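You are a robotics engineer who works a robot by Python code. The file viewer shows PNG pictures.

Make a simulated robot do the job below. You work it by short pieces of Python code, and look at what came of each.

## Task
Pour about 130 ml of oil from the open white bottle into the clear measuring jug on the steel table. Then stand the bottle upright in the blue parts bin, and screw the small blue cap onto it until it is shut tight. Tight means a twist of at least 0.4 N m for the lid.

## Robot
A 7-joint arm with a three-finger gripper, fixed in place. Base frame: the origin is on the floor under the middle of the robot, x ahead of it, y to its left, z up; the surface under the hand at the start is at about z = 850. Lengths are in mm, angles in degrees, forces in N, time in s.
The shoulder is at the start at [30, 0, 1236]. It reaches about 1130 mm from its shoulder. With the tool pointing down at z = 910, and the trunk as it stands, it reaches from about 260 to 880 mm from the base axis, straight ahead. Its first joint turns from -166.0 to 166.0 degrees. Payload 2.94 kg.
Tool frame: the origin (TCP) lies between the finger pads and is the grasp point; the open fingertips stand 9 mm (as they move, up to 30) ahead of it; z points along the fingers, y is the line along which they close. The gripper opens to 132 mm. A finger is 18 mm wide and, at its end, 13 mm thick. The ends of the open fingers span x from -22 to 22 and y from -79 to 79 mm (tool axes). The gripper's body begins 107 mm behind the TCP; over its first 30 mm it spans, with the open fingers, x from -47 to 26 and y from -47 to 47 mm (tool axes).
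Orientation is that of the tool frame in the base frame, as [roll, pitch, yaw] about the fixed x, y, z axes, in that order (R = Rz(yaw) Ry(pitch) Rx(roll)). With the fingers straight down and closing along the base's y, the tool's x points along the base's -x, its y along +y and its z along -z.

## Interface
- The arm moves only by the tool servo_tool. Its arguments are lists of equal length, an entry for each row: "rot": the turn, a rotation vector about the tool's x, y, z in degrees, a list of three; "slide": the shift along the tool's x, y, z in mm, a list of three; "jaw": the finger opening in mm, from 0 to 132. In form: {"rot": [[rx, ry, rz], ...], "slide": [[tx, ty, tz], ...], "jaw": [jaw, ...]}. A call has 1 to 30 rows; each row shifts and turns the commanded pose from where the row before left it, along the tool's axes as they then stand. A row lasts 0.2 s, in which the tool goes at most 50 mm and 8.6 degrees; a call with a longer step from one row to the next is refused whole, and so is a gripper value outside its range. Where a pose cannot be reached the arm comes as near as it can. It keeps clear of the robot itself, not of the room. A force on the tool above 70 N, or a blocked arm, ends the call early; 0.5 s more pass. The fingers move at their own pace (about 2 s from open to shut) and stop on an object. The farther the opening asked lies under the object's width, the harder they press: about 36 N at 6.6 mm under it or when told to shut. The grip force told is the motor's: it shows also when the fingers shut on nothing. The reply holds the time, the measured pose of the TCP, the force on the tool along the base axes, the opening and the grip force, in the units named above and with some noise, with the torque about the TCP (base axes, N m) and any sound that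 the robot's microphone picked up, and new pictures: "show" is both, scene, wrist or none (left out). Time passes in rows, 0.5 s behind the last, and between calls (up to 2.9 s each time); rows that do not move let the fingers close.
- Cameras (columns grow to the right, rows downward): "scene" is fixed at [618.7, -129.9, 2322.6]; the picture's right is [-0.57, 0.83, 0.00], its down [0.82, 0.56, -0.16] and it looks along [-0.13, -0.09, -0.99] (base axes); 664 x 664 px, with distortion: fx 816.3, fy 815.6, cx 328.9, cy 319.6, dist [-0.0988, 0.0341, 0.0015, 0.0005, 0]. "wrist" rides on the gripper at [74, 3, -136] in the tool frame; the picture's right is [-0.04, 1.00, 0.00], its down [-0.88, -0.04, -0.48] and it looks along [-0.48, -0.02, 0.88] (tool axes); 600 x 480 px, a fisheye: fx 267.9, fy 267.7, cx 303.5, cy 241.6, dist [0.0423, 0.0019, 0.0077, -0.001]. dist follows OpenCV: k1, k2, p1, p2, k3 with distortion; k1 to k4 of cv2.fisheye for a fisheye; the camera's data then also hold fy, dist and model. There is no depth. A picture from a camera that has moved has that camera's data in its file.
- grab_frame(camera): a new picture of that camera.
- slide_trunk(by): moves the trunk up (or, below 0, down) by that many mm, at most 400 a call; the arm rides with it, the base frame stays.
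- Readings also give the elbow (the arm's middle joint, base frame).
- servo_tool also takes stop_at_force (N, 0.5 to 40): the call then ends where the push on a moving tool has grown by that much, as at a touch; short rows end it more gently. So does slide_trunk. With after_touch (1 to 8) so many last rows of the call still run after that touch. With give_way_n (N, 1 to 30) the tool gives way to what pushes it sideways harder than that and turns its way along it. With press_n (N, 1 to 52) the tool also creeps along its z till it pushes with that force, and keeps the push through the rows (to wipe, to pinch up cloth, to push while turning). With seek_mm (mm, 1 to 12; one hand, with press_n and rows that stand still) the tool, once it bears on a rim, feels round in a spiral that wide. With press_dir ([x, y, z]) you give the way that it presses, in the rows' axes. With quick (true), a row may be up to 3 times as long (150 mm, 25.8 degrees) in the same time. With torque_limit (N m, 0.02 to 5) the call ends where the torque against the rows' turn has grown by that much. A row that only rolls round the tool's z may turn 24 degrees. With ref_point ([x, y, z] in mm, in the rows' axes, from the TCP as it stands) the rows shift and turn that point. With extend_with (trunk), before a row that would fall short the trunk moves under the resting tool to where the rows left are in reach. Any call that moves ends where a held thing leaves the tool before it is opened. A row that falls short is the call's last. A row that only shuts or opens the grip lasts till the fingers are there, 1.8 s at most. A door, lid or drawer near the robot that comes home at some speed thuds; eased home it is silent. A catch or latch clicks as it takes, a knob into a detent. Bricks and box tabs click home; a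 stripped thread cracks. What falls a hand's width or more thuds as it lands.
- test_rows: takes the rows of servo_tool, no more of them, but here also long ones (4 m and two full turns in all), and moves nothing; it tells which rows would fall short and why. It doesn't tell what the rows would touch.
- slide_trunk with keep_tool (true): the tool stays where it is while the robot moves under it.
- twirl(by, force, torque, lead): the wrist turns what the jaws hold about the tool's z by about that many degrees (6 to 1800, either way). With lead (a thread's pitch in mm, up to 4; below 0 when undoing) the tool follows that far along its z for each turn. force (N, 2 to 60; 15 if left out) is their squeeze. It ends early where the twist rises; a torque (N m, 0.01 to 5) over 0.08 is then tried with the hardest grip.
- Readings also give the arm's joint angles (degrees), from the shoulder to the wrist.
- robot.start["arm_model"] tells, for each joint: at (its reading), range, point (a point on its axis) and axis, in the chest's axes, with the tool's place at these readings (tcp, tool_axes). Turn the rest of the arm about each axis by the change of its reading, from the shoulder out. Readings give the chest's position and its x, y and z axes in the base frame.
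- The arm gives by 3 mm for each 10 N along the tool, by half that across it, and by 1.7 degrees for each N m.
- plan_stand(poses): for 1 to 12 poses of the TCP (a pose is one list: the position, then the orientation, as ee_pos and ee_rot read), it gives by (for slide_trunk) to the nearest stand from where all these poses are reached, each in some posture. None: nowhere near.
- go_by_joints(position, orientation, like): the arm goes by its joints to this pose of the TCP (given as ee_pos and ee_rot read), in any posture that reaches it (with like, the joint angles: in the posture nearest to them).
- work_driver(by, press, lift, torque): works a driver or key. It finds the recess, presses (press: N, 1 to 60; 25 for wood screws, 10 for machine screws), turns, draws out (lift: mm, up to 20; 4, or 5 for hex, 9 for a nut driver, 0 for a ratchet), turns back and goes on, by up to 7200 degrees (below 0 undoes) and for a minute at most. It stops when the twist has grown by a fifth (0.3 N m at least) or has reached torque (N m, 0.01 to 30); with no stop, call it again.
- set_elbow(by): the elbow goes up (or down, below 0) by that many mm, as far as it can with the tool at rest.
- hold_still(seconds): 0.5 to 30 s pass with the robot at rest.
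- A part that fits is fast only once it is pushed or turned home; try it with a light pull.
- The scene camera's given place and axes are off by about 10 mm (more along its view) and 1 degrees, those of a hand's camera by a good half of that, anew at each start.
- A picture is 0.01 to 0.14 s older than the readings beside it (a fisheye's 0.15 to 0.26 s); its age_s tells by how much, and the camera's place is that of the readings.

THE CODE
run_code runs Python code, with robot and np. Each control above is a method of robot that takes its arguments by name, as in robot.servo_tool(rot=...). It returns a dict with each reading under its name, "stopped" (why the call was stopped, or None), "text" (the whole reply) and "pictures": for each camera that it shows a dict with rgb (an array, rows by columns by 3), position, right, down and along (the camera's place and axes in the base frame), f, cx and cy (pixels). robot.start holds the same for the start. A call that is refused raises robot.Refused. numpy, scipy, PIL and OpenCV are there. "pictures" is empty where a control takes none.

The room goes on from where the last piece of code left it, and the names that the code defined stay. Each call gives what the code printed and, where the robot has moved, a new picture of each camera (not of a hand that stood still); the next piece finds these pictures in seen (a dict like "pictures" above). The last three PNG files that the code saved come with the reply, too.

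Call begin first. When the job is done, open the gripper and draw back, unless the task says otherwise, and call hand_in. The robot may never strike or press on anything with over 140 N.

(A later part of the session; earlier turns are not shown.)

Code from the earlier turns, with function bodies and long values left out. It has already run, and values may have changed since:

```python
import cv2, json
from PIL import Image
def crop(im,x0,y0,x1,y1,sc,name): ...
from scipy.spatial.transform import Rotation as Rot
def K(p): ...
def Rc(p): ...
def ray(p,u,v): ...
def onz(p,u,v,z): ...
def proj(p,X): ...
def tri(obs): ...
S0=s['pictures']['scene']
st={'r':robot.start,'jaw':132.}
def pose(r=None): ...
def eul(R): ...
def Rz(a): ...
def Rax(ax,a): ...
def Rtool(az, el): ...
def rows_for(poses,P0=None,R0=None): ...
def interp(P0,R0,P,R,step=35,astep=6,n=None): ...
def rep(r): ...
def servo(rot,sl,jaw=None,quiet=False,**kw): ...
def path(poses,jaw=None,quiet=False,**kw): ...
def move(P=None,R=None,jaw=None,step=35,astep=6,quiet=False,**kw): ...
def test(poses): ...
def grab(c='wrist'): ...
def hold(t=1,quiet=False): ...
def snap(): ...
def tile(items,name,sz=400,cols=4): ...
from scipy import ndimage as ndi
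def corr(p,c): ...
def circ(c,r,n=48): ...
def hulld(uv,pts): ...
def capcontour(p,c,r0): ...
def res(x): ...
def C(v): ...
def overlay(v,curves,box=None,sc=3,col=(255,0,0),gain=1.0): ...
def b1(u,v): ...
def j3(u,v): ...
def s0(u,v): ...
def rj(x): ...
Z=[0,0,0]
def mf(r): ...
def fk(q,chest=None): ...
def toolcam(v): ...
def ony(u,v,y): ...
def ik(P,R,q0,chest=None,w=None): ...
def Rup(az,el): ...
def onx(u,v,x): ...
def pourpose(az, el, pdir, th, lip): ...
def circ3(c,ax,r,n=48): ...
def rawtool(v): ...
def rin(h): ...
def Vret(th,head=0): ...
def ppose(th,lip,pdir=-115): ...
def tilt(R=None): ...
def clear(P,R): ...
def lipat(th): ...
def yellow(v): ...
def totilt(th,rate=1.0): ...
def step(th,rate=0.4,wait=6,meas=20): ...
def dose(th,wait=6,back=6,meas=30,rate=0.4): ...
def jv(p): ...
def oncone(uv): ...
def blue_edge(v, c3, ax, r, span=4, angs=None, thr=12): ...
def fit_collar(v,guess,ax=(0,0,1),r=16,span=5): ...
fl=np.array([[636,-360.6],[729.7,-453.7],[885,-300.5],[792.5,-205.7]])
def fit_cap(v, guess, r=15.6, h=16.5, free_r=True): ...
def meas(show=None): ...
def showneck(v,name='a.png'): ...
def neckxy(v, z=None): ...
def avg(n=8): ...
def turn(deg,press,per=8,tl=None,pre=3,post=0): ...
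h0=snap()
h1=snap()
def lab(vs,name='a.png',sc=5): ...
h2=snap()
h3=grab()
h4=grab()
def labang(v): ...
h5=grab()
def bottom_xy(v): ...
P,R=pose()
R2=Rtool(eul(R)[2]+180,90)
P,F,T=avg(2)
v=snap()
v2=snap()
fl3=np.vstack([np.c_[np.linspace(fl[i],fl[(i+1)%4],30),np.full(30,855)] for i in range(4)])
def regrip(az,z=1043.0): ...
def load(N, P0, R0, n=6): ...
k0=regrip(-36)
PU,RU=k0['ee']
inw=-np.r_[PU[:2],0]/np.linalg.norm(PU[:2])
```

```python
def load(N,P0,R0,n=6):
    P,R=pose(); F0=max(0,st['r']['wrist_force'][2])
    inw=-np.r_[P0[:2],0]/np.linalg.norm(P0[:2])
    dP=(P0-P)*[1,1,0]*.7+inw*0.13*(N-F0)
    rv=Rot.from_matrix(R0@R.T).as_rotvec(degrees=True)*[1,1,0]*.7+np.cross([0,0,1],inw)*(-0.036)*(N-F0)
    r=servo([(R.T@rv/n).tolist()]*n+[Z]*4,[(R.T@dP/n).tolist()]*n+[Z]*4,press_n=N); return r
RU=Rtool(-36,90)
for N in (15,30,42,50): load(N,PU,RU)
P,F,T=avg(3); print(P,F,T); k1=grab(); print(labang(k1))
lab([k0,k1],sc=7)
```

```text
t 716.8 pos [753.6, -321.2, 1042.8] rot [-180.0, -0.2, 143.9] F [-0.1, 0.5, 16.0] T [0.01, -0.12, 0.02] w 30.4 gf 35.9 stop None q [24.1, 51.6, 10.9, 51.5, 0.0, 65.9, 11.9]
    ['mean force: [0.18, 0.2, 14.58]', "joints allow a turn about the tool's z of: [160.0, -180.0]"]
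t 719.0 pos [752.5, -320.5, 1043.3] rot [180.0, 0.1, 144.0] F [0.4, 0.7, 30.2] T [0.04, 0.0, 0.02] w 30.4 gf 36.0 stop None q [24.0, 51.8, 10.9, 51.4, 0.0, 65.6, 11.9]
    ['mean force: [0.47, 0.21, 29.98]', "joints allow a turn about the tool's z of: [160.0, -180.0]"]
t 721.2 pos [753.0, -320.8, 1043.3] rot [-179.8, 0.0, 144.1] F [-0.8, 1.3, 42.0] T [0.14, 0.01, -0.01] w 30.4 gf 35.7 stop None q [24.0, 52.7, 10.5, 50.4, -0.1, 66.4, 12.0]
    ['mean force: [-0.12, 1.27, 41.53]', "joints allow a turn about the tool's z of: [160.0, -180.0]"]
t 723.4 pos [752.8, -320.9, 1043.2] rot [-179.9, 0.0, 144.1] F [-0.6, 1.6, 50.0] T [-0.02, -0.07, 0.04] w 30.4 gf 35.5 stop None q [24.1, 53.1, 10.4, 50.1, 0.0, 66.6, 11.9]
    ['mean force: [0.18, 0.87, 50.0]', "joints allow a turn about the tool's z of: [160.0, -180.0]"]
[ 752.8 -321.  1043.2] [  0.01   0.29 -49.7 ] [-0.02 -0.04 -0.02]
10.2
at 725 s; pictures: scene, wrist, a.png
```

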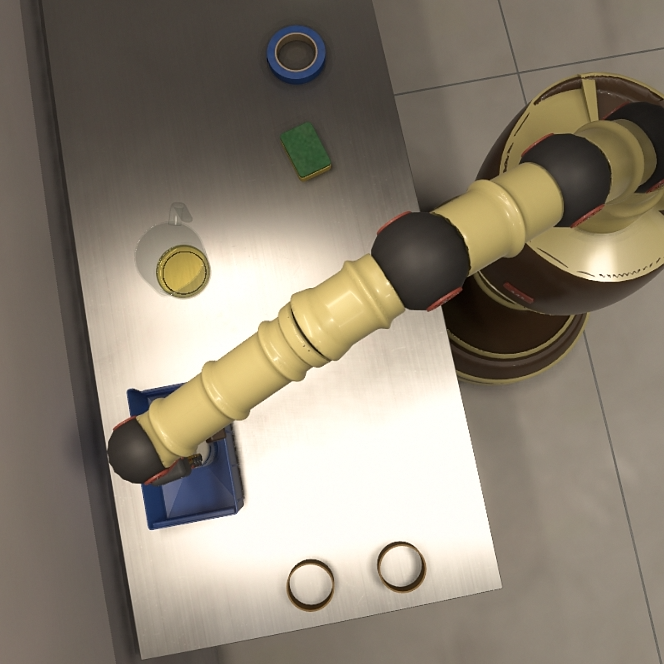

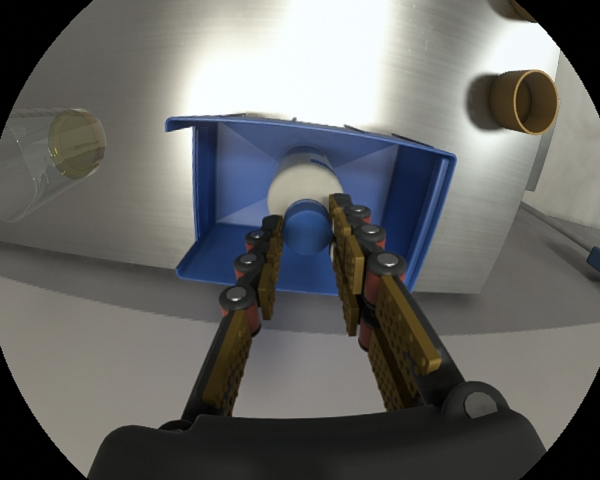

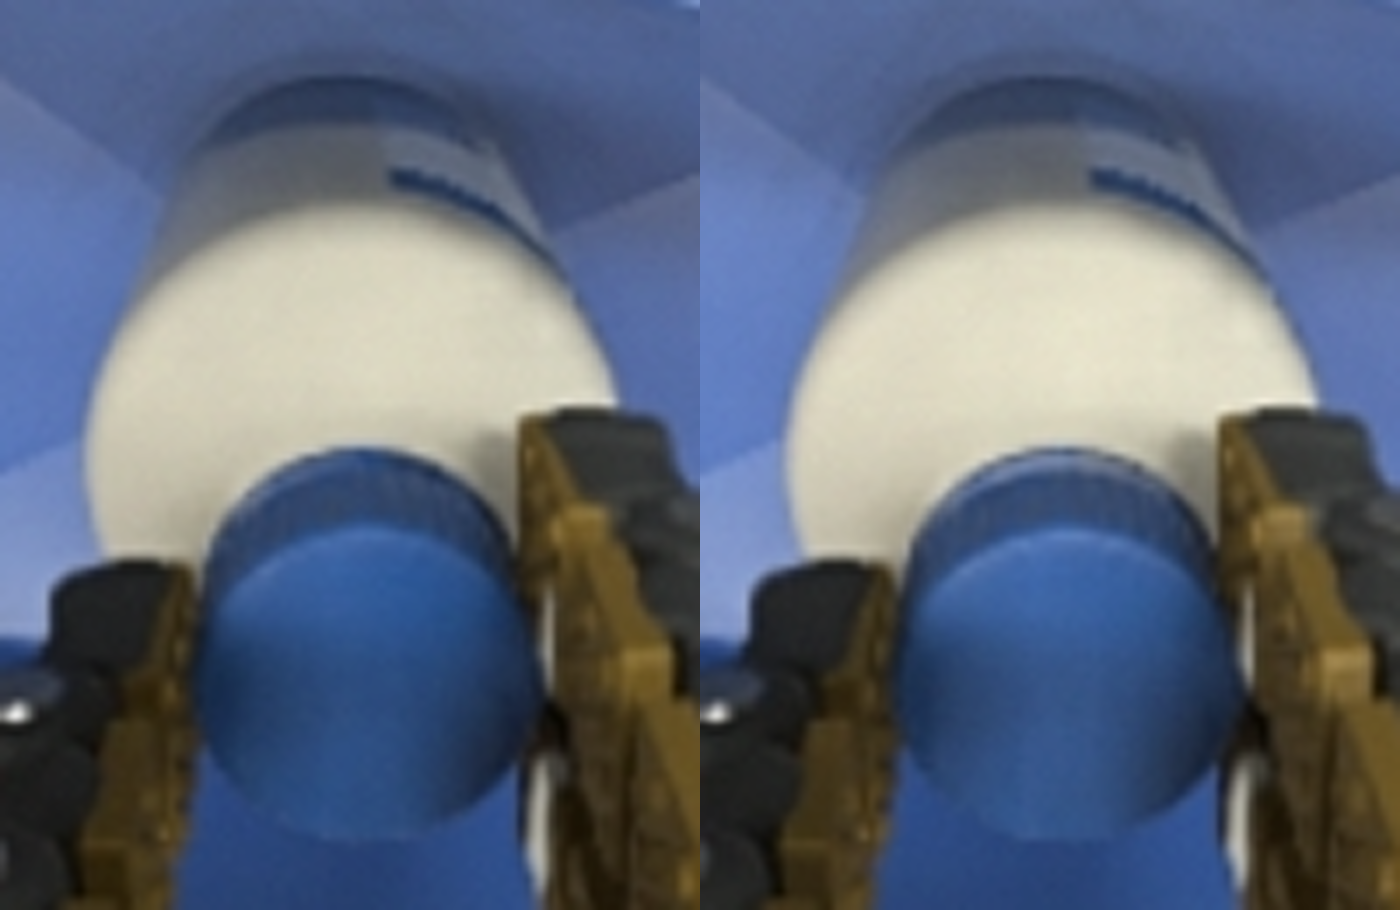

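```python
def tw(deg,n=3,**kw):
    r=servo([[0,0,deg/n]]*n,[Z]*n,quiet=True,**kw); r2=hold(.5,quiet=True); r3=hold(.5,quiet=True); v=grab()
    print('t',r['clock'],r2['clock'],r3['clock'],'Tz',r['torque'][2],r2['torque'][2],r3['torque'][2],'Txy',r['torque'][:2],'F',mf(r2),'pos',r['ee_pos'],r['ee_rot'],'label',labang(v),'collar',neckxy(v,36.5)[0][:2],r['stopped']); return v
ks=[k1]
for i in range(3): ks.append(tw(5))
lab(ks[1:])
```

```text
t 725.8 726.3 726.8 Tz 0.36 0.22 0.13 Txy [-0.05, -0.03] F [ 0.3   0.04 47.04] pos [754.0, -321.4, 1041.4] [-179.7, -0.1, 139.7] label 8.2 collar [-0.99 -0.14] None
t 727.7 728.2 728.7 Tz 0.37 0.23 0.12 Txy [-0.04, -0.08] F [ 0.63  0.27 47.54] pos [754.4, -321.6, 1041.2] [-179.7, -0.3, 134.7] label 8.0 collar [-1.08 -0.11] None
t 729.5 730.0 730.5 Tz 0.36 0.19 0.19 Txy [-0.04, -0.12] F [ 0.53  0.76 47.18] pos [754.2, -321.9, 1040.9] [-179.9, 0.1, 129.9] label 7.6 collar [-1.14 -0.11] None
at 730 s; pictures: scene, wrist, a.png
```

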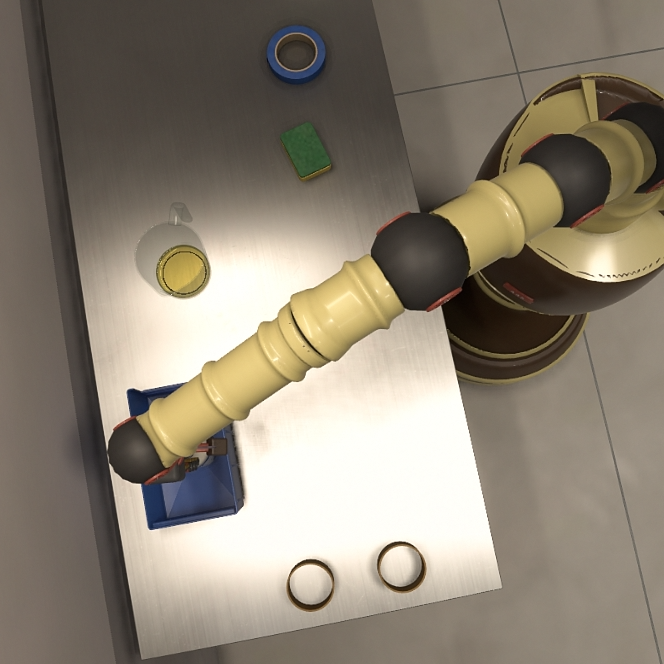

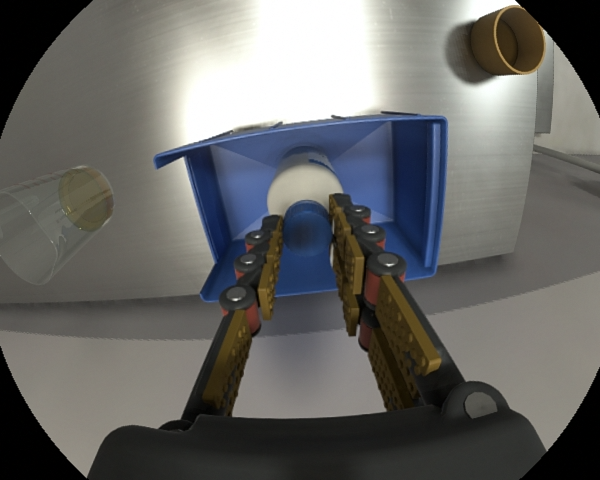

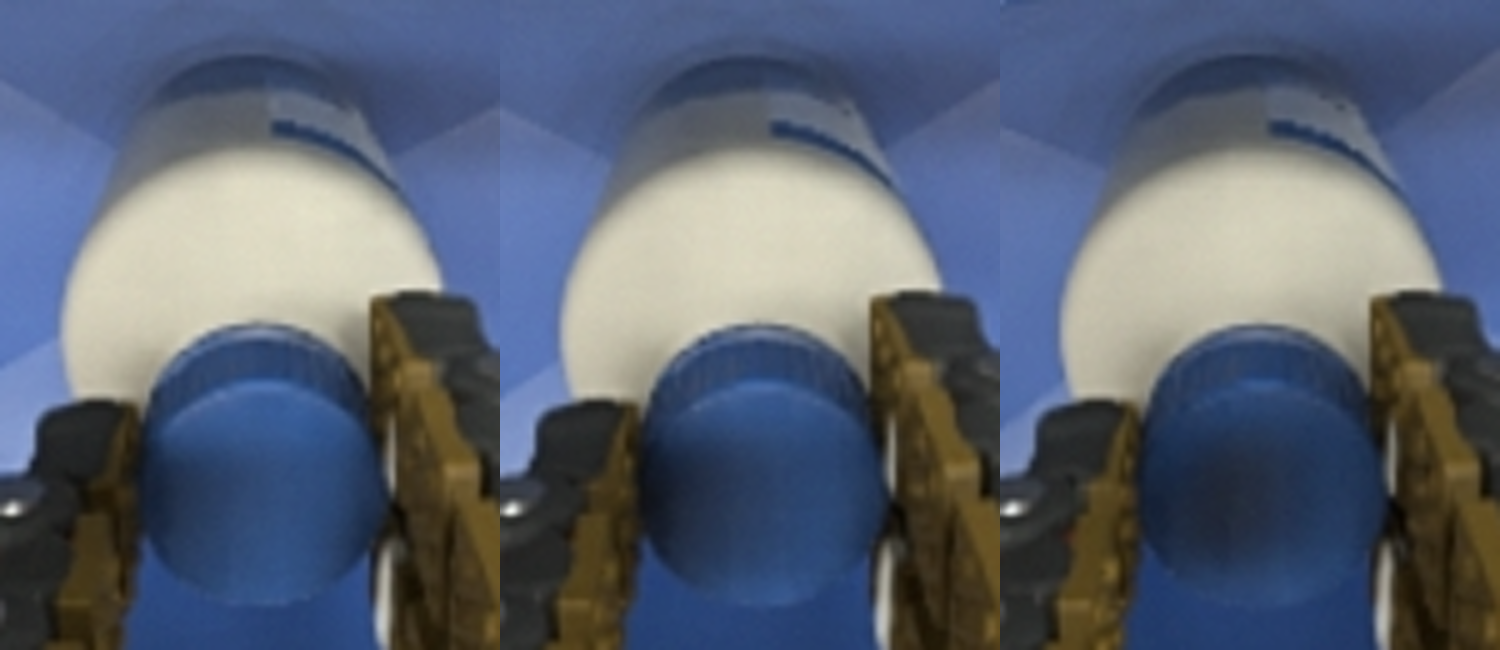

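```python
def unload(PU):
    for N in (32,16,3):
        RU=Rtool(eul(pose()[1])[2]+180,90); load(N,PU,RU)
    servo([Z]*6,[Z]*6,46)
unload(PU)
k0=regrip(-45); PU,RU=k0['ee']
sc0=grab('scene'); kk=k0
nW=np.array([np.cos(np.radians(135)),np.sin(np.radians(135)),0]); tW=np.array([np.cos(np.radians(45)),np.sin(np.radians(45)),0])
print('gap to near wall',-(PU@nW)-32-704.5)
```

```text
t 732.6 pos [752.8, -322.0, 1042.4] rot [179.9, -0.1, 129.0] F [2.3, 2.2, 32.2] T [-0.08, -0.08, 0.04] w 30.4 gf 35.6 stop None q [24.2, 52.2, 10.8, 50.9, 0.2, 66.0, 26.7]
    ['mean force: [1.72, 1.6, 31.91]', "joints allow a turn about the tool's z of: [140.0, -200.0]"]
t 734.8 pos [752.1, -323.2, 1041.2] rot [180.0, -0.3, 129.0] F [1.8, 2.3, 16.3] T [0.04, -0.17, 0.01] w 30.4 gf 35.4 stop None q [24.2, 51.9, 10.9, 51.2, 0.2, 66.1, 26.6]
    ['mean force: [1.21, 1.97, 16.07]', "joints allow a turn about the tool's z of: [140.0, -200.0]"]
t 737.0 pos [751.7, -323.0, 1041.3] rot [180.0, 0.1, 129.1] F [0.4, 0.5, 3.1] T [0.1, 0.05, 0.0] w 30.4 gf 36.3 stop None q [24.2, 50.9, 11.4, 52.2, 0.1, 65.2, 26.7]
    ['mean force: [-0.29, 0.88, 2.74]', "joints allow a turn about the tool's z of: [140.0, -200.0]"]
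t 738.8 pos [752.0, -322.8, 1038.2] rot [180.0, 0.0, 129.1] F [0.0, -0.3, 0.3] T [0.01, 0.03, -0.01] w 45.8 gf 0.0 stop None q [24.2, 50.8, 11.5, 52.4, 0.1, 65.0, 26.6]
    ['mean force: [0.03, 0.13, 0.57]', "joints allow a turn about the tool's z of: [140.0, -200.0]"]
gripped [ 753.6 -322.4 1043. ] [-179.7    0.   134.9] (array([ 0.81, -0.16, 36.7 ]), np.float64(0.22)) 13.8
gap to near wall 24.346896556725028
at 744 s; pictures: scene, wrist
```

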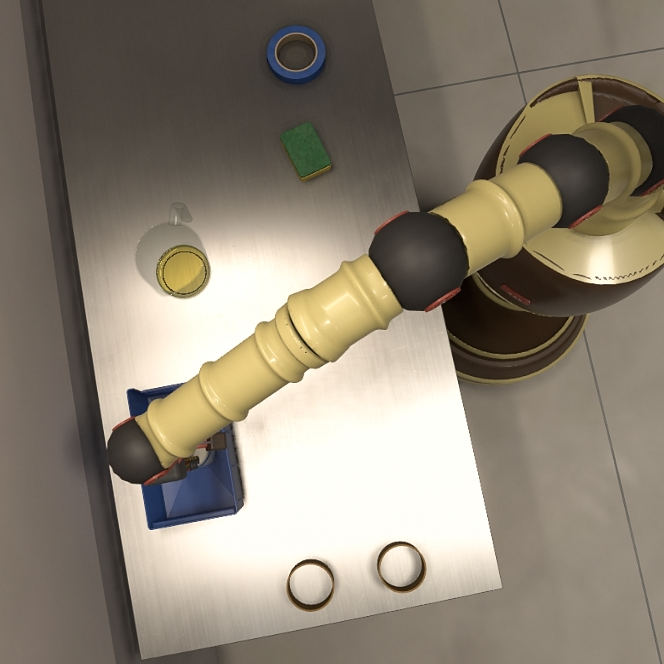

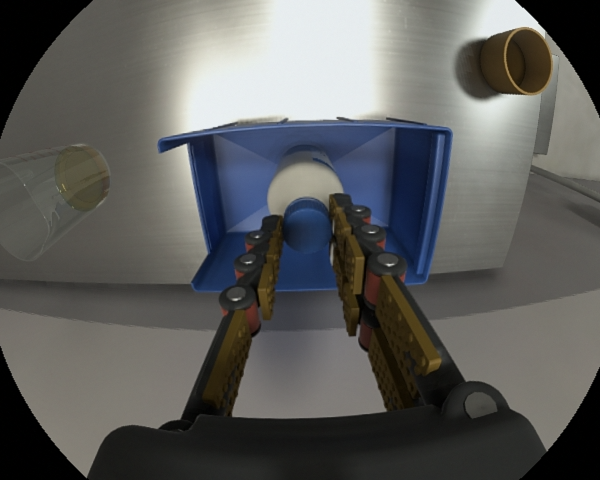

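```python
servo([Z]*4,[Z]*4,46,quiet=True)
k0=regrip(-125); PU,RU=k0['ee']
def slide_w(d,n=None,**kw):
    P,R=pose(); d=np.array(d,float); n=n or max(1,int(np.ceil(np.linalg.norm(d)/2.)))
    return servo([Z]*n,[(R.T@d/n).tolist()]*n,**kw)
slide_w(nW*20); k1=snap()
Image.fromarray(np.hstack([overlay(rawtool(v),[],(230,90,380,290),5,gain=1.3) for v in (k0,k1)])).save('a.png')
```

```text
gripped [ 753.2 -320.5 1043.4] [180.   -0.1  55. ] (array([-0.42, -0.11, 37.1 ]), np.float64(0.63)) -14.0
t 757.7 pos [738.9, -306.7, 1043.7] rot [-180.0, -0.1, 55.0] F [0.9, 0.8, 0.0] T [-0.04, -0.05, 0.05] w 30.6 gf 35.9 stop None q [23.6, 46.4, 13.8, 56.9, 0.1, 62.5, 101.4]
    ["joints allow a turn about the tool's z of: [70.0, -270.0]"]
at 758 s; pictures: scene, wrist, a.png
```

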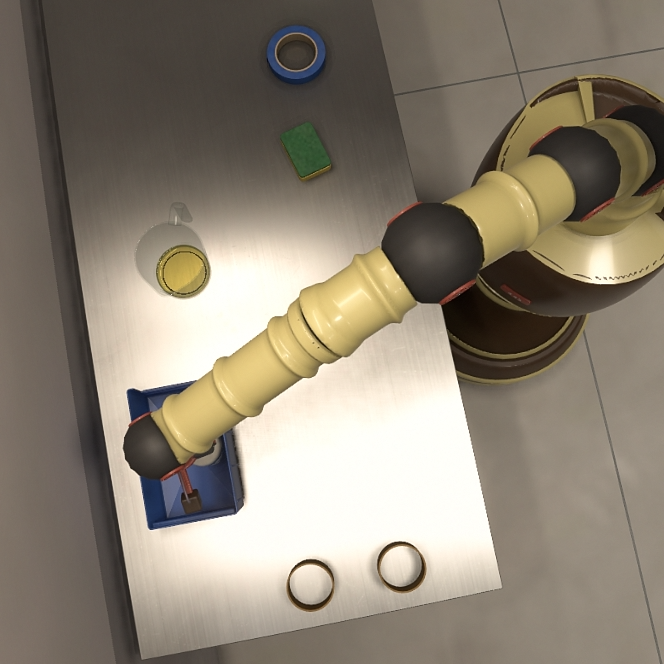

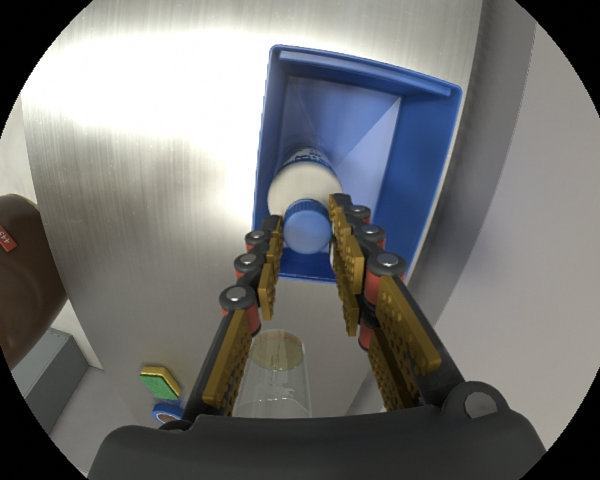

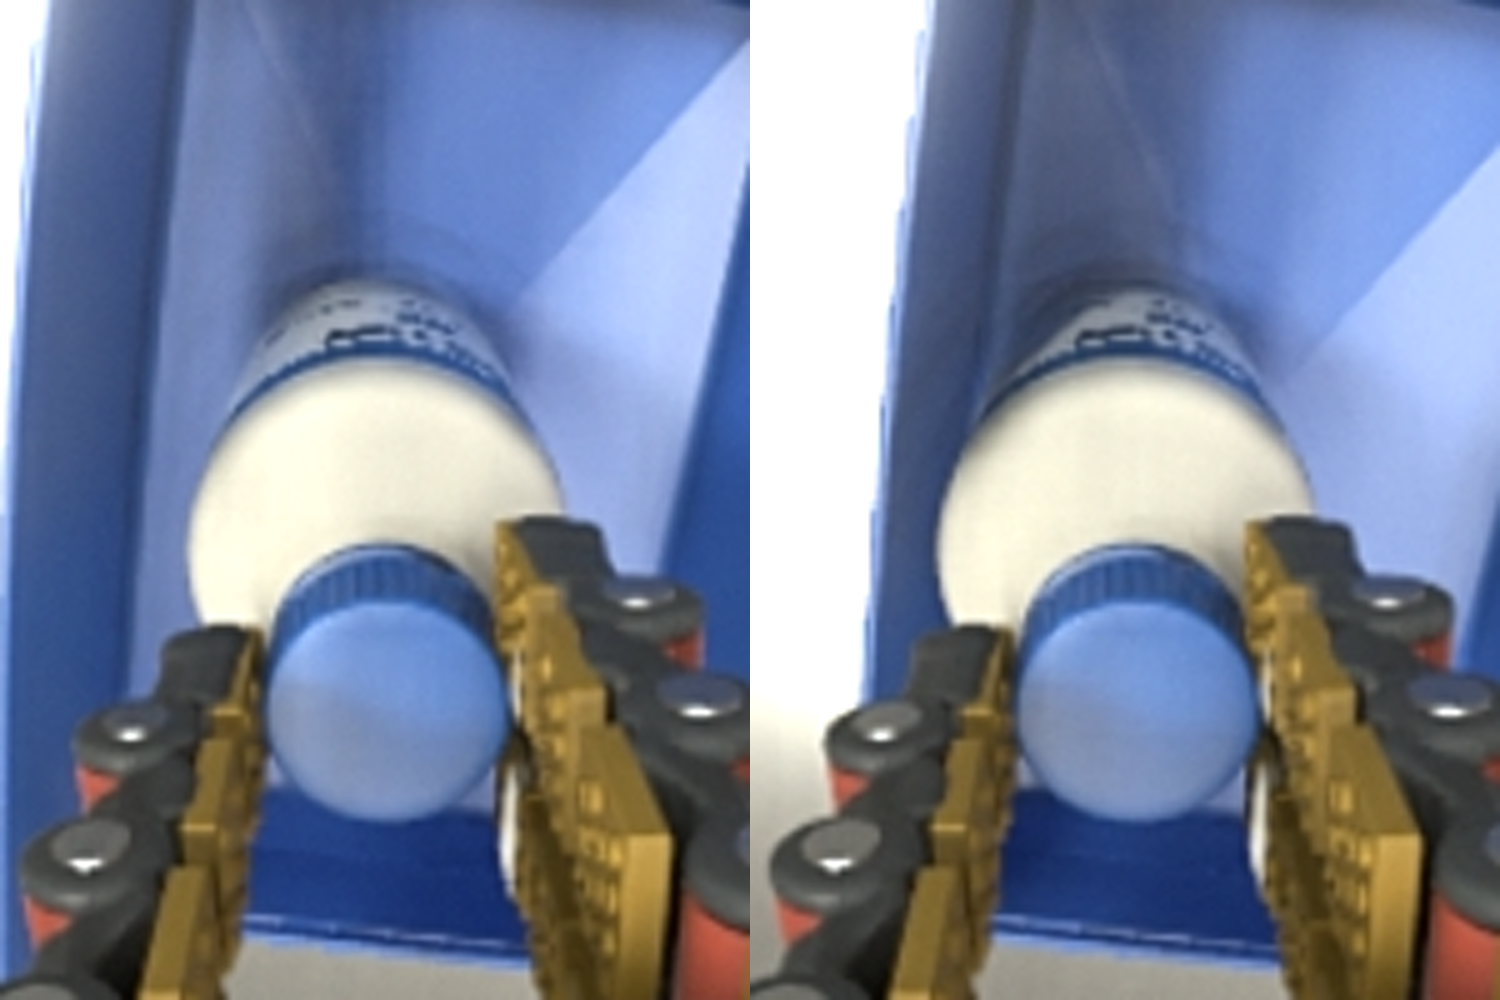

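```python
def binshift(a,b):
    A=a['rgb'][470:540,135:255].astype(np.float32).mean(2); Bq=b['rgb'][470:540,135:255].astype(np.float32).mean(2)
    m=np.ones(A.shape,np.uint8); m[:50,30:85]=0
    w=np.eye(2,3,dtype=np.float32); _,w=cv2.findTransformECC(A,Bq,w,cv2.MOTION_TRANSLATION,(3,100,1e-5),m,3); return (w[:,2]*1.7).round(2)
sc1=grab('scene'); print(binshift(sc0,sc1),binshift(S0,sc1))
for i in range(6):
    r=slide_w(nW*2,quiet=True); r=hold(1,quiet=True); s2=grab('scene'); d=binshift(sc1,s2); print(r['ee_pos'],mf(r),d)
    if abs(d[0])>0.6 or np.linalg.norm(mf(r)[:2])>2: break
k2=snap()
Image.fromarray(np.hstack([overlay(rawtool(v),[],(230,90,380,290),5,gain=1.3) for v in (k1,k2)])).save('a.png')
```

```text
[ 0.56 -0.45] [-0.43  0.1 ]
[737.6, -305.4, 1044.1] [ 0.04 -0.25  0.24] [ 0.16 -0.14]
[736.8, -302.4, 1042.9] [ 0.01 -0.11  0.33] [ 0.21 -0.1 ]
[734.0, -303.0, 1044.1] [ 0.25 -0.44  0.06] [ 0.78 -0.22]
at 764 s; pictures: scene, wrist, a.png
```

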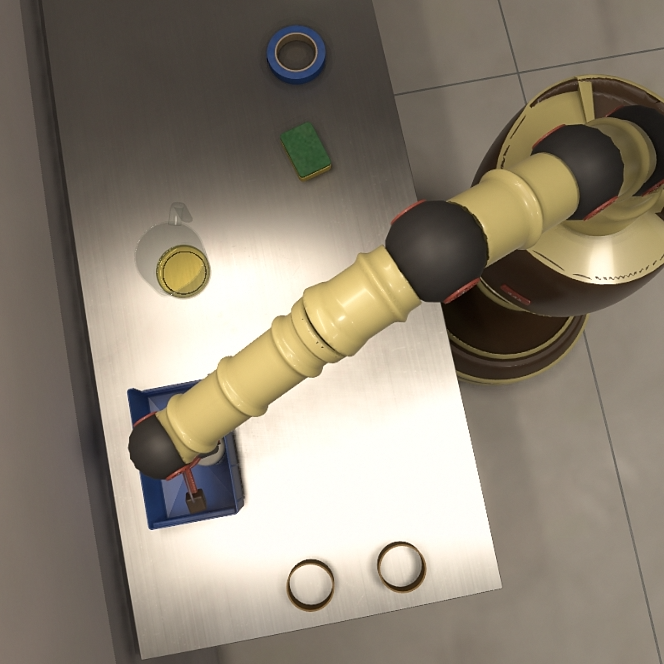

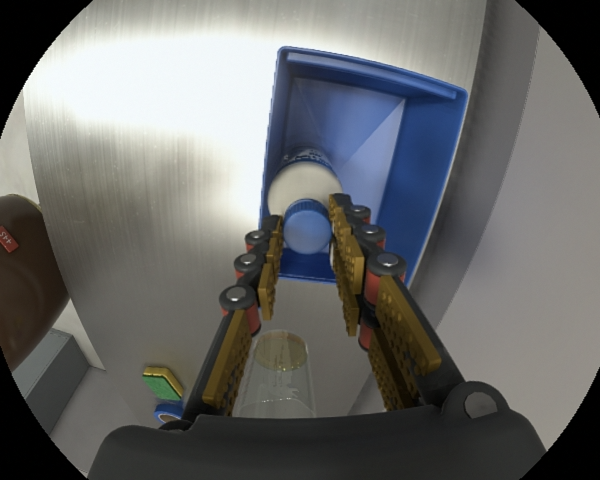

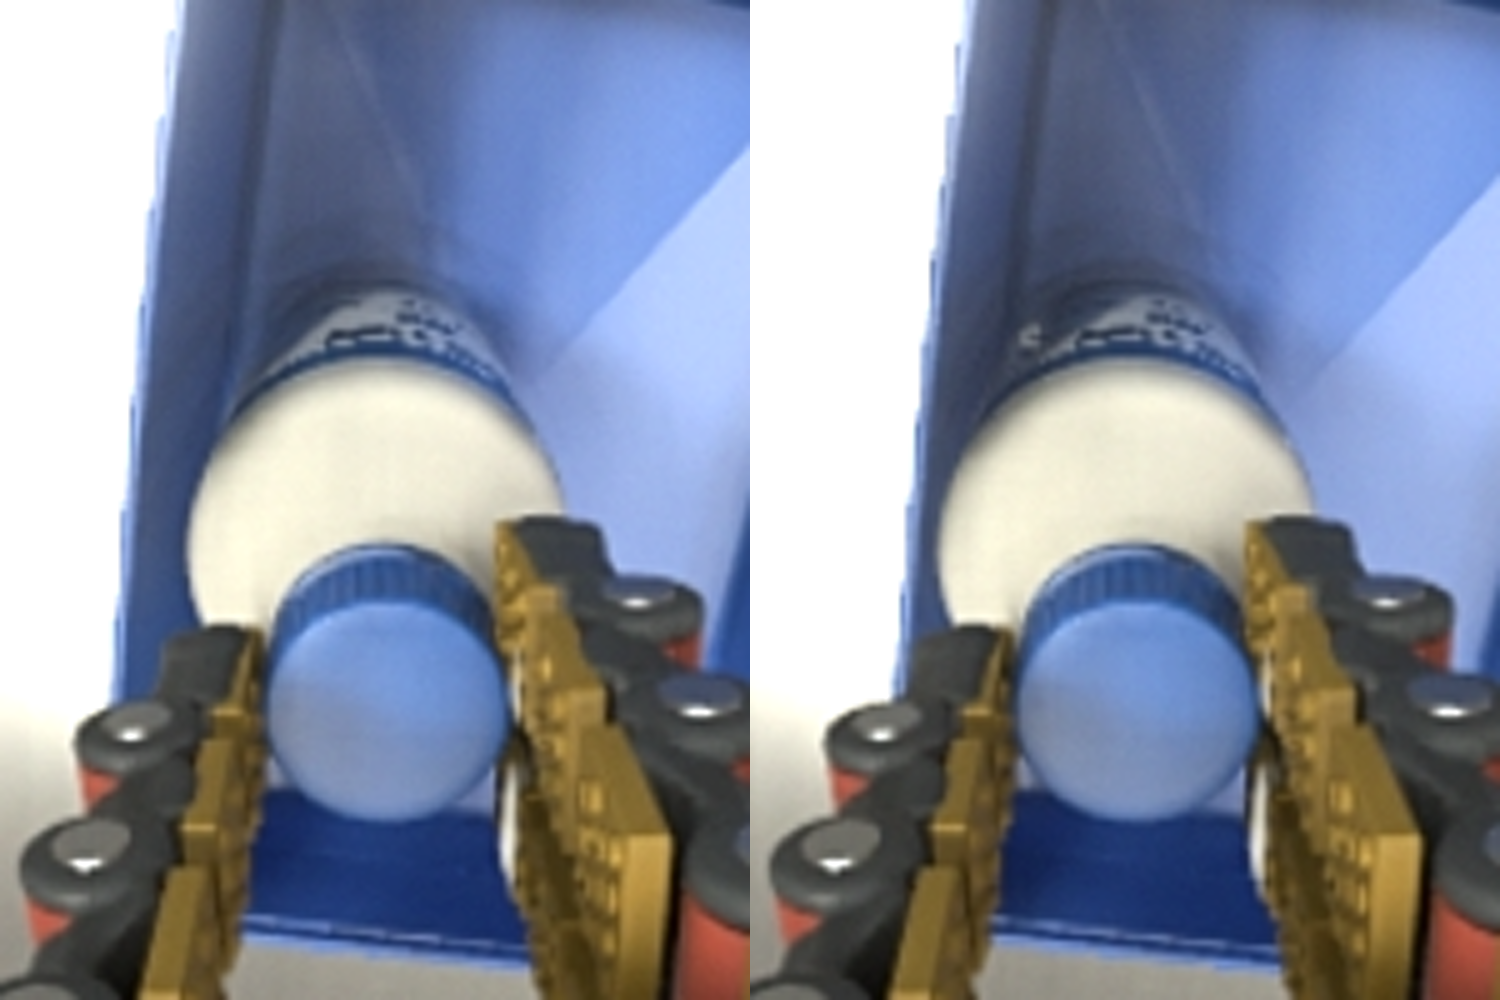

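```python
PU=k2['ee'][0].copy(); RU=Rtool(-125,90)
for N in (15,30,43): load(N,PU,RU)
def lat():
    r=hold(1,quiet=True); F=mf(r); P=pose()[0]; print('  push to wall %.1f  along(back) %.1f  N %.1f  offset wall %.1f back %.1f z %.1f'%(-F@nW,-F@tW,F[2],(P-PU)@nW,(P-PU)@tW,P[2]),'T',r['torque'],'bin',binshift(sc1,grab('scene'))); return F
lat()
for i in range(4):
    slide_w(nW*2,n=4,quiet=True,press_n=43); F=lat()
    if -F@nW>5: break
def tw(deg,n=3,**kw):
    r=servo([[0,0,deg/n]]*n,[Z]*n,quiet=True,**kw); r2=hold(.5,quiet=True); v=grab(); F=np.array(r['wrist_force']); P=pose(r)[0]
    print('Tz',r['torque'][2],r2['torque'][2],'Txy',r['torque'][:2],'wall %.1f back %.1f N %.1f | off %.1f %.1f z %.1f'%(-F@nW,-F@tW,F[2],(P-PU)@nW,(P-PU)@tW,P[2]),r['ee_rot'],'bin',binshift(sc1,grab('scene')),r['stopped']); return v
ks=[grab()]
for i in range(2): ks.append(tw(5))
lab(ks)
```

```text
t 766.0 pos [734.8, -302.3, 1043.7] rot [179.9, -0.1, 55.0] F [0.5, -0.1, 15.8] T [0.13, 0.17, 0.02] w 30.6 gf 36.0 stop None q [23.4, 45.9, 14.2, 57.5, 0.2, 62.0, 101.6]
    ['mean force: [0.56, 0.01, 14.8]', "joints allow a turn about the tool's z of: [70.0, -270.0]"]
t 768.2 pos [734.6, -302.3, 1043.5] rot [179.9, -0.1, 55.0] F [1.0, 0.3, 30.8] T [0.13, 0.08, -0.01] w 30.9 gf 36.1 stop None q [23.3, 46.4, 14.0, 57.0, 0.1, 62.2, 101.6]
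    ['mean force: [1.04, -0.31, 30.17]', "joints allow a turn about the tool's z of: [70.0, -270.0]"]
t 770.4 pos [735.1, -302.3, 1043.5] rot [-179.9, 0.1, 55.0] F [0.3, -0.7, 42.0] T [0.14, 0.02, -0.02] w 30.9 gf 35.3 stop None q [23.3, 47.3, 13.7, 56.1, 0.0, 62.9, 101.7]
    ['mean force: [1.21, -0.01, 43.2]', "joints allow a turn about the tool's z of: [70.0, -270.0]"]
  push to wall 0.4  along(back) -0.4  N 42.1  offset wall -0.4 back 1.2 z 1043.5 T [0.14, 0.0, -0.05] bin [ 0.95 -0.22]
  push to wall 3.6  along(back) -1.2  N 41.9  offset wall 2.3 back -0.1 z 1042.8 T [-0.02, -0.18, -0.01] bin [ 1.04 -0.25]
  push to wall 5.0  along(back) -1.1  N 42.5  offset wall 3.3 back 1.8 z 1042.8 T [-0.11, -0.18, -0.01] bin [ 1.17 -0.3 ]
Tz 0.16 0.09 Txy [-0.09, -0.07] wall 4.3 back 0.2 N 43.0 | off 1.3 0.3 z 1043.0 [179.6, 0.4, 50.2] bin [ 1.14 -0.3 ] None
Tz 0.36 0.21 Txy [-0.2, -0.03] wall 4.1 back 1.8 N 43.9 | off 1.8 -0.4 z 1043.6 [179.7, 0.3, 45.6] bin [ 1.21 -0.29] None
at 779 s; pictures: scene, wrist, a.png
```

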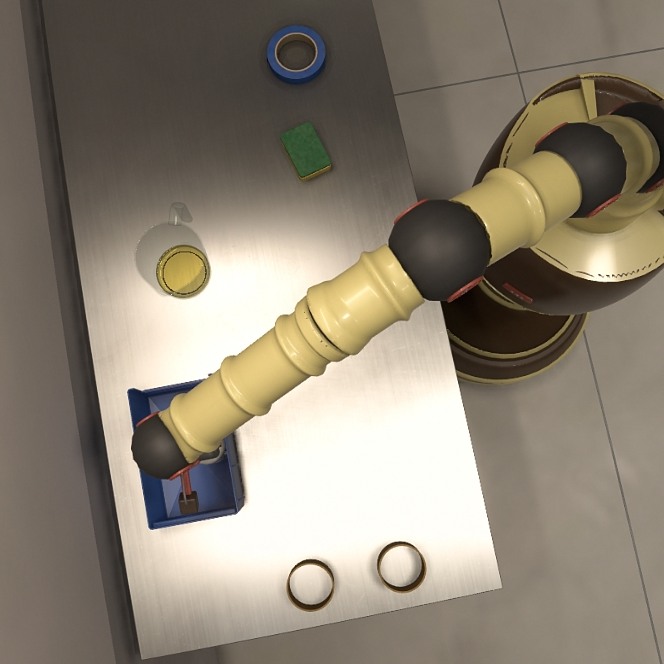

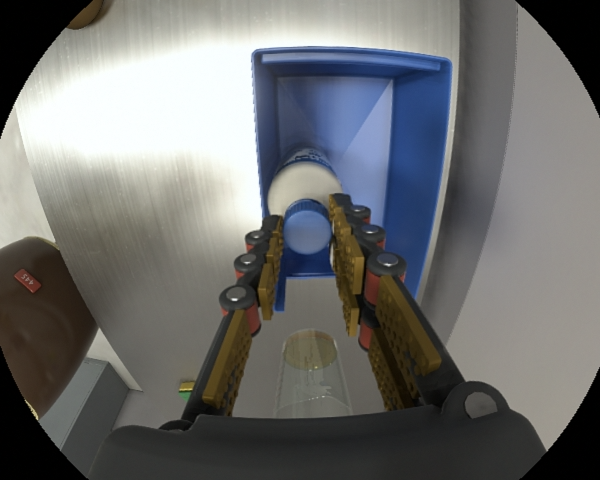

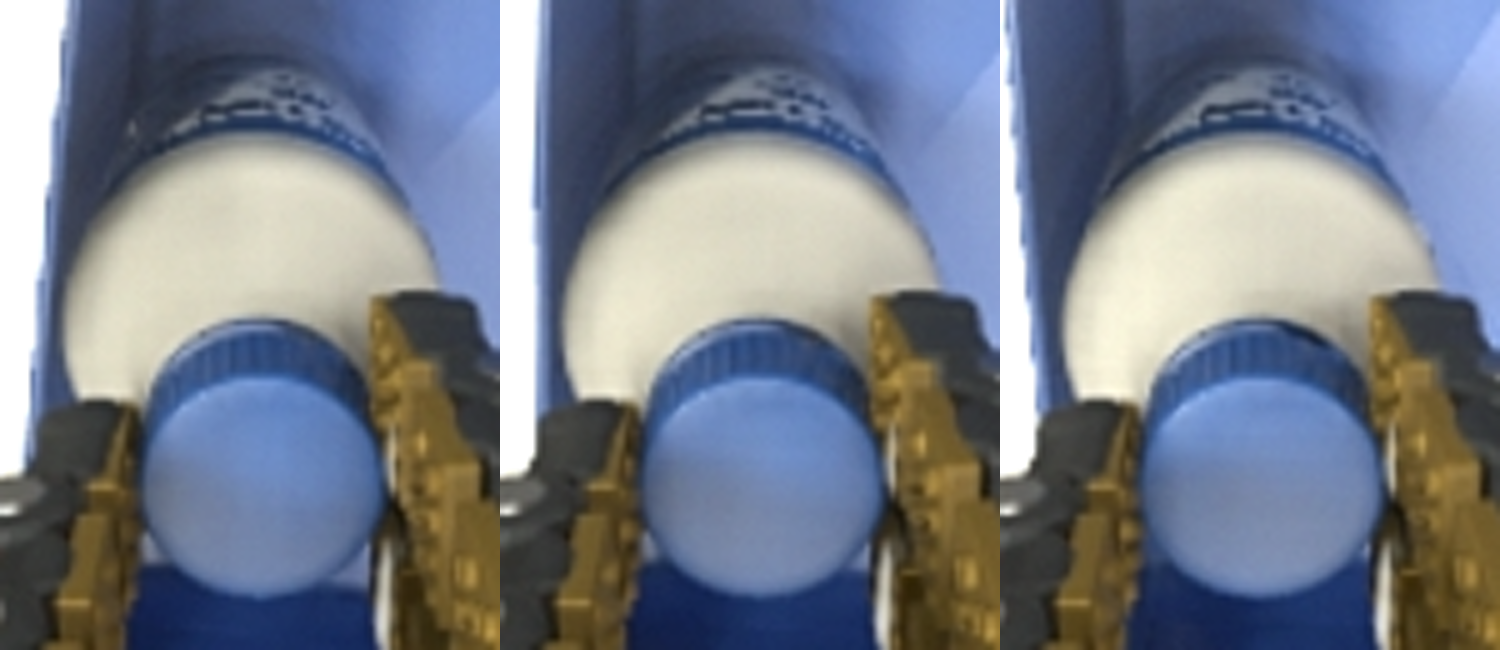

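```python
ks.append(tw(5))
slide_w(nW*1.5+tW*2.5,n=4,quiet=True,press_n=43); lat()
ks.append(tw(5)); ks.append(tw(5))
lab(ks[-3:])
```

```text
Tz 0.29 0.18 Txy [-0.21, -0.01] wall 3.6 back 3.0 N 45.7 | off 2.1 -0.8 z 1043.6 [179.6, 0.4, 40.5] bin [ 1.22 -0.26] None
  push to wall 3.7  along(back) 4.5  N 43.9  offset wall 3.4 back 1.4 z 1042.8 T [-0.32, -0.02, 0.09] bin [ 1.27 -0.19]
Tz 0.3 0.25 Txy [-0.32, 0.04] wall 4.5 back 4.7 N 42.5 | off 3.6 1.8 z 1044.1 [179.3, 0.4, 35.4] bin [ 1.36 -0.14] None
Tz 0.44 0.25 Txy [-0.3, 0.03] wall 3.5 back 4.6 N 42.7 | off 3.3 1.9 z 1044.1 [179.3, 0.4, 30.9] bin [ 1.43 -0.03] None
at 785 s; pictures: scene, wrist, a.png
```

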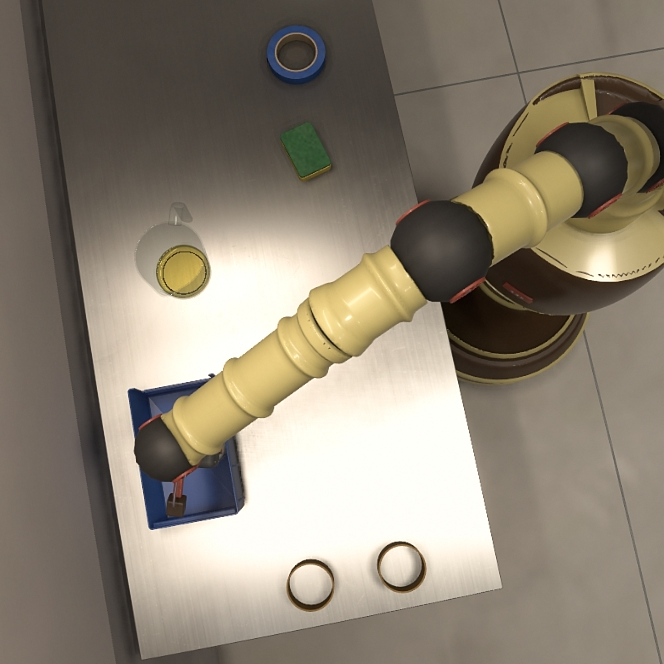

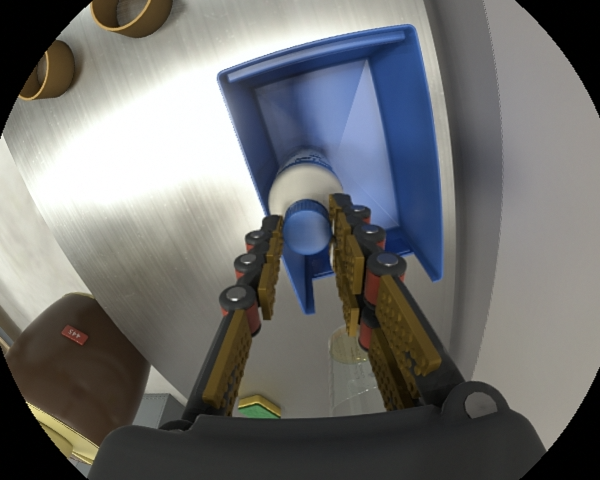

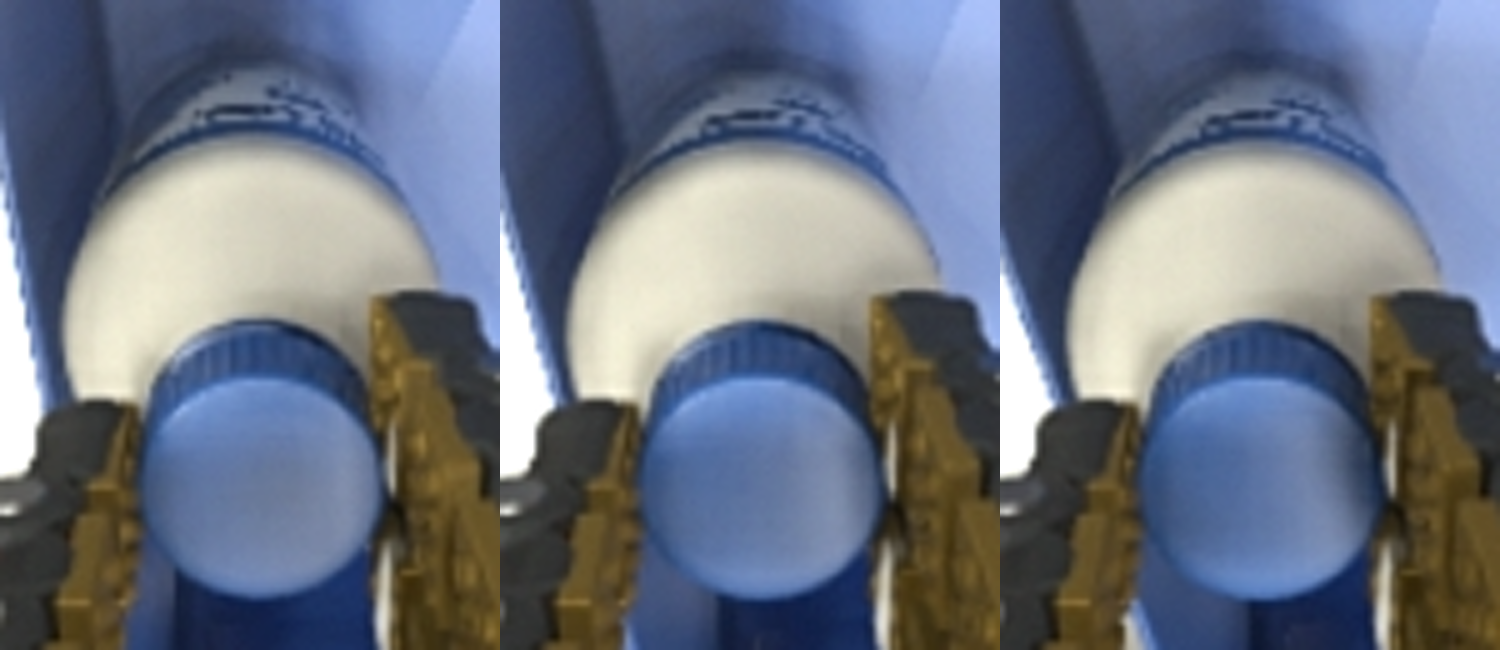

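```python
ks.append(tw(5))
slide_w(nW*1.5,n=4,quiet=True,press_n=44); lat()
ks.append(tw(5)); ks.append(tw(5)); ks.append(tw(5))
lab([ks[-5],ks[-3],ks[-1]])
```

```text
Tz 0.35 0.19 Txy [-0.36, 0.0] wall 2.8 back 3.5 N 41.7 | off 3.4 1.4 z 1044.1 [179.3, 0.4, 25.6] bin [1.49 0.01] None
  push to wall 3.8  along(back) 4.1  N 43.3  offset wall 3.9 back 1.3 z 1044.1 T [-0.34, -0.05, 0.1] bin [1.54 0.07]
Tz 0.45 0.31 Txy [-0.41, -0.07] wall 3.2 back 4.3 N 42.5 | off 4.0 1.9 z 1044.1 [179.3, 0.4, 20.8] bin [1.61 0.13] None
Tz 0.37 0.26 Txy [-0.37, -0.08] wall 3.7 back 5.1 N 44.5 | off 4.3 0.9 z 1043.4 [179.4, 0.3, 15.4] bin [1.63 0.18] None
Tz 0.42 0.22 Txy [-0.36, 0.01] wall 3.0 back 4.7 N 42.3 | off 3.9 1.8 z 1043.8 [179.1, 0.2, 10.5] bin [1.68 0.25] None
at 793 s; pictures: scene, wrist, a.png
```

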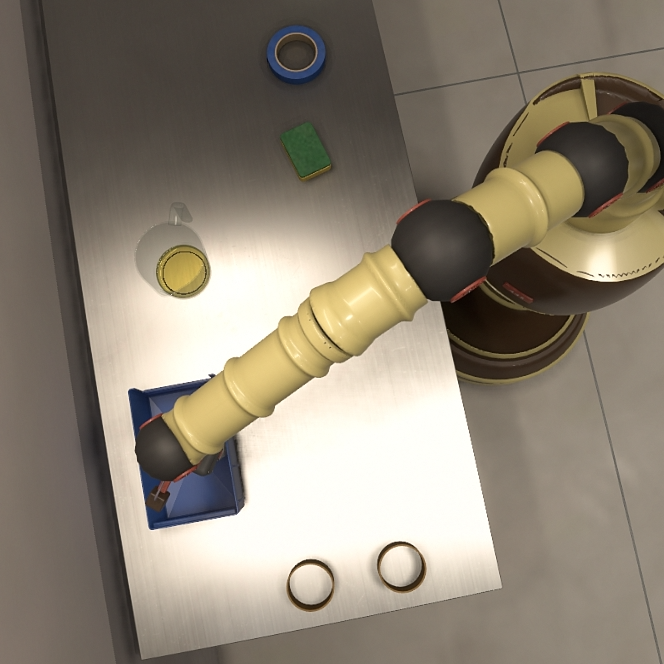

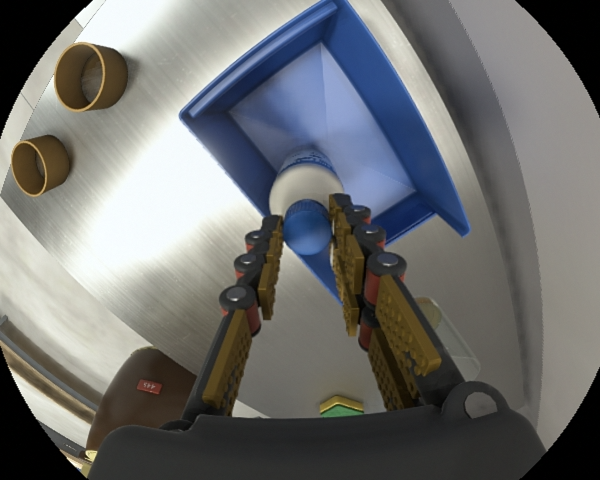

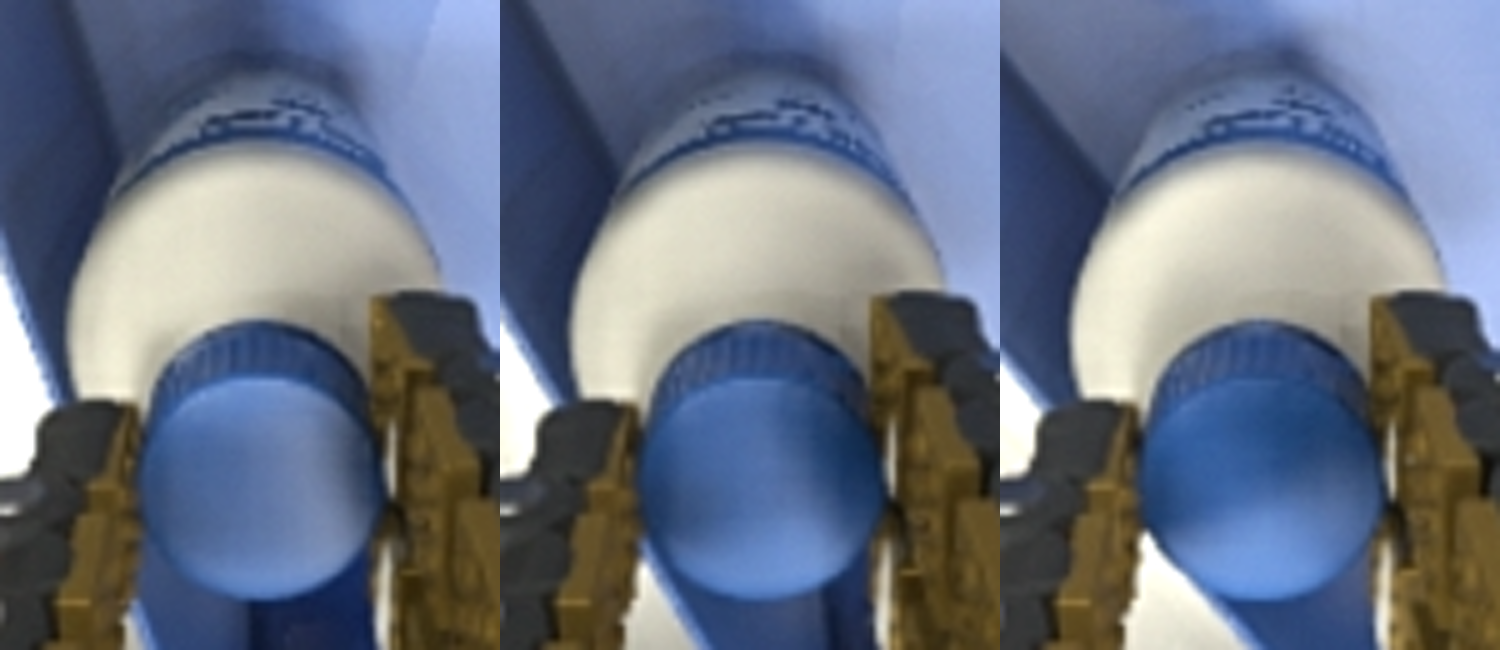

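```python
slide_w(nW*1.5,n=4,quiet=True,press_n=45); hold(4); lat()
r=servo([[0,0,1.6]]*10,[Z]*10,torque_limit=0.48); v=grab(); lat()
lab([ks[-1],v],sc=7)
```

```text
t 797.7 pos [732.2, -299.2, 1043.4] rot [179.0, 0.0, 9.8] F [-0.5, -5.2, 44.5] T [-0.35, -0.07, 0.04] w 30.3 gf 35.9 stop None q [22.8, 45.7, 14.7, 57.7, -1.0, 61.3, 147.9]
    ['mean force: [-0.54, -5.09, 44.44]']
  push to wall 3.1  along(back) 4.1  N 44.3  offset wall 3.9 back 1.3 z 1043.4 T [-0.34, -0.04, 0.03] bin [1.86 0.41]
t 802.9 pos [730.9, -299.2, 1043.6] rot [179.1, 0.0, -5.5] F [-1.1, -6.2, 45.5] T [-0.48, -0.01, 0.4] w 30.8 gf 36.5 stop None q [22.8, 46.0, 14.6, 57.3, -1.1, 61.8, 163.2]
    ["joints allow a turn about the tool's z of: [10.0, -330.0]"]
  push to wall 4.1  along(back) 4.6  N 44.5  offset wall 4.8 back 0.6 z 1043.6 T [-0.51, -0.03, 0.22] bin [1.62 0.52]
at 804 s; pictures: scene, wrist, a.png
```

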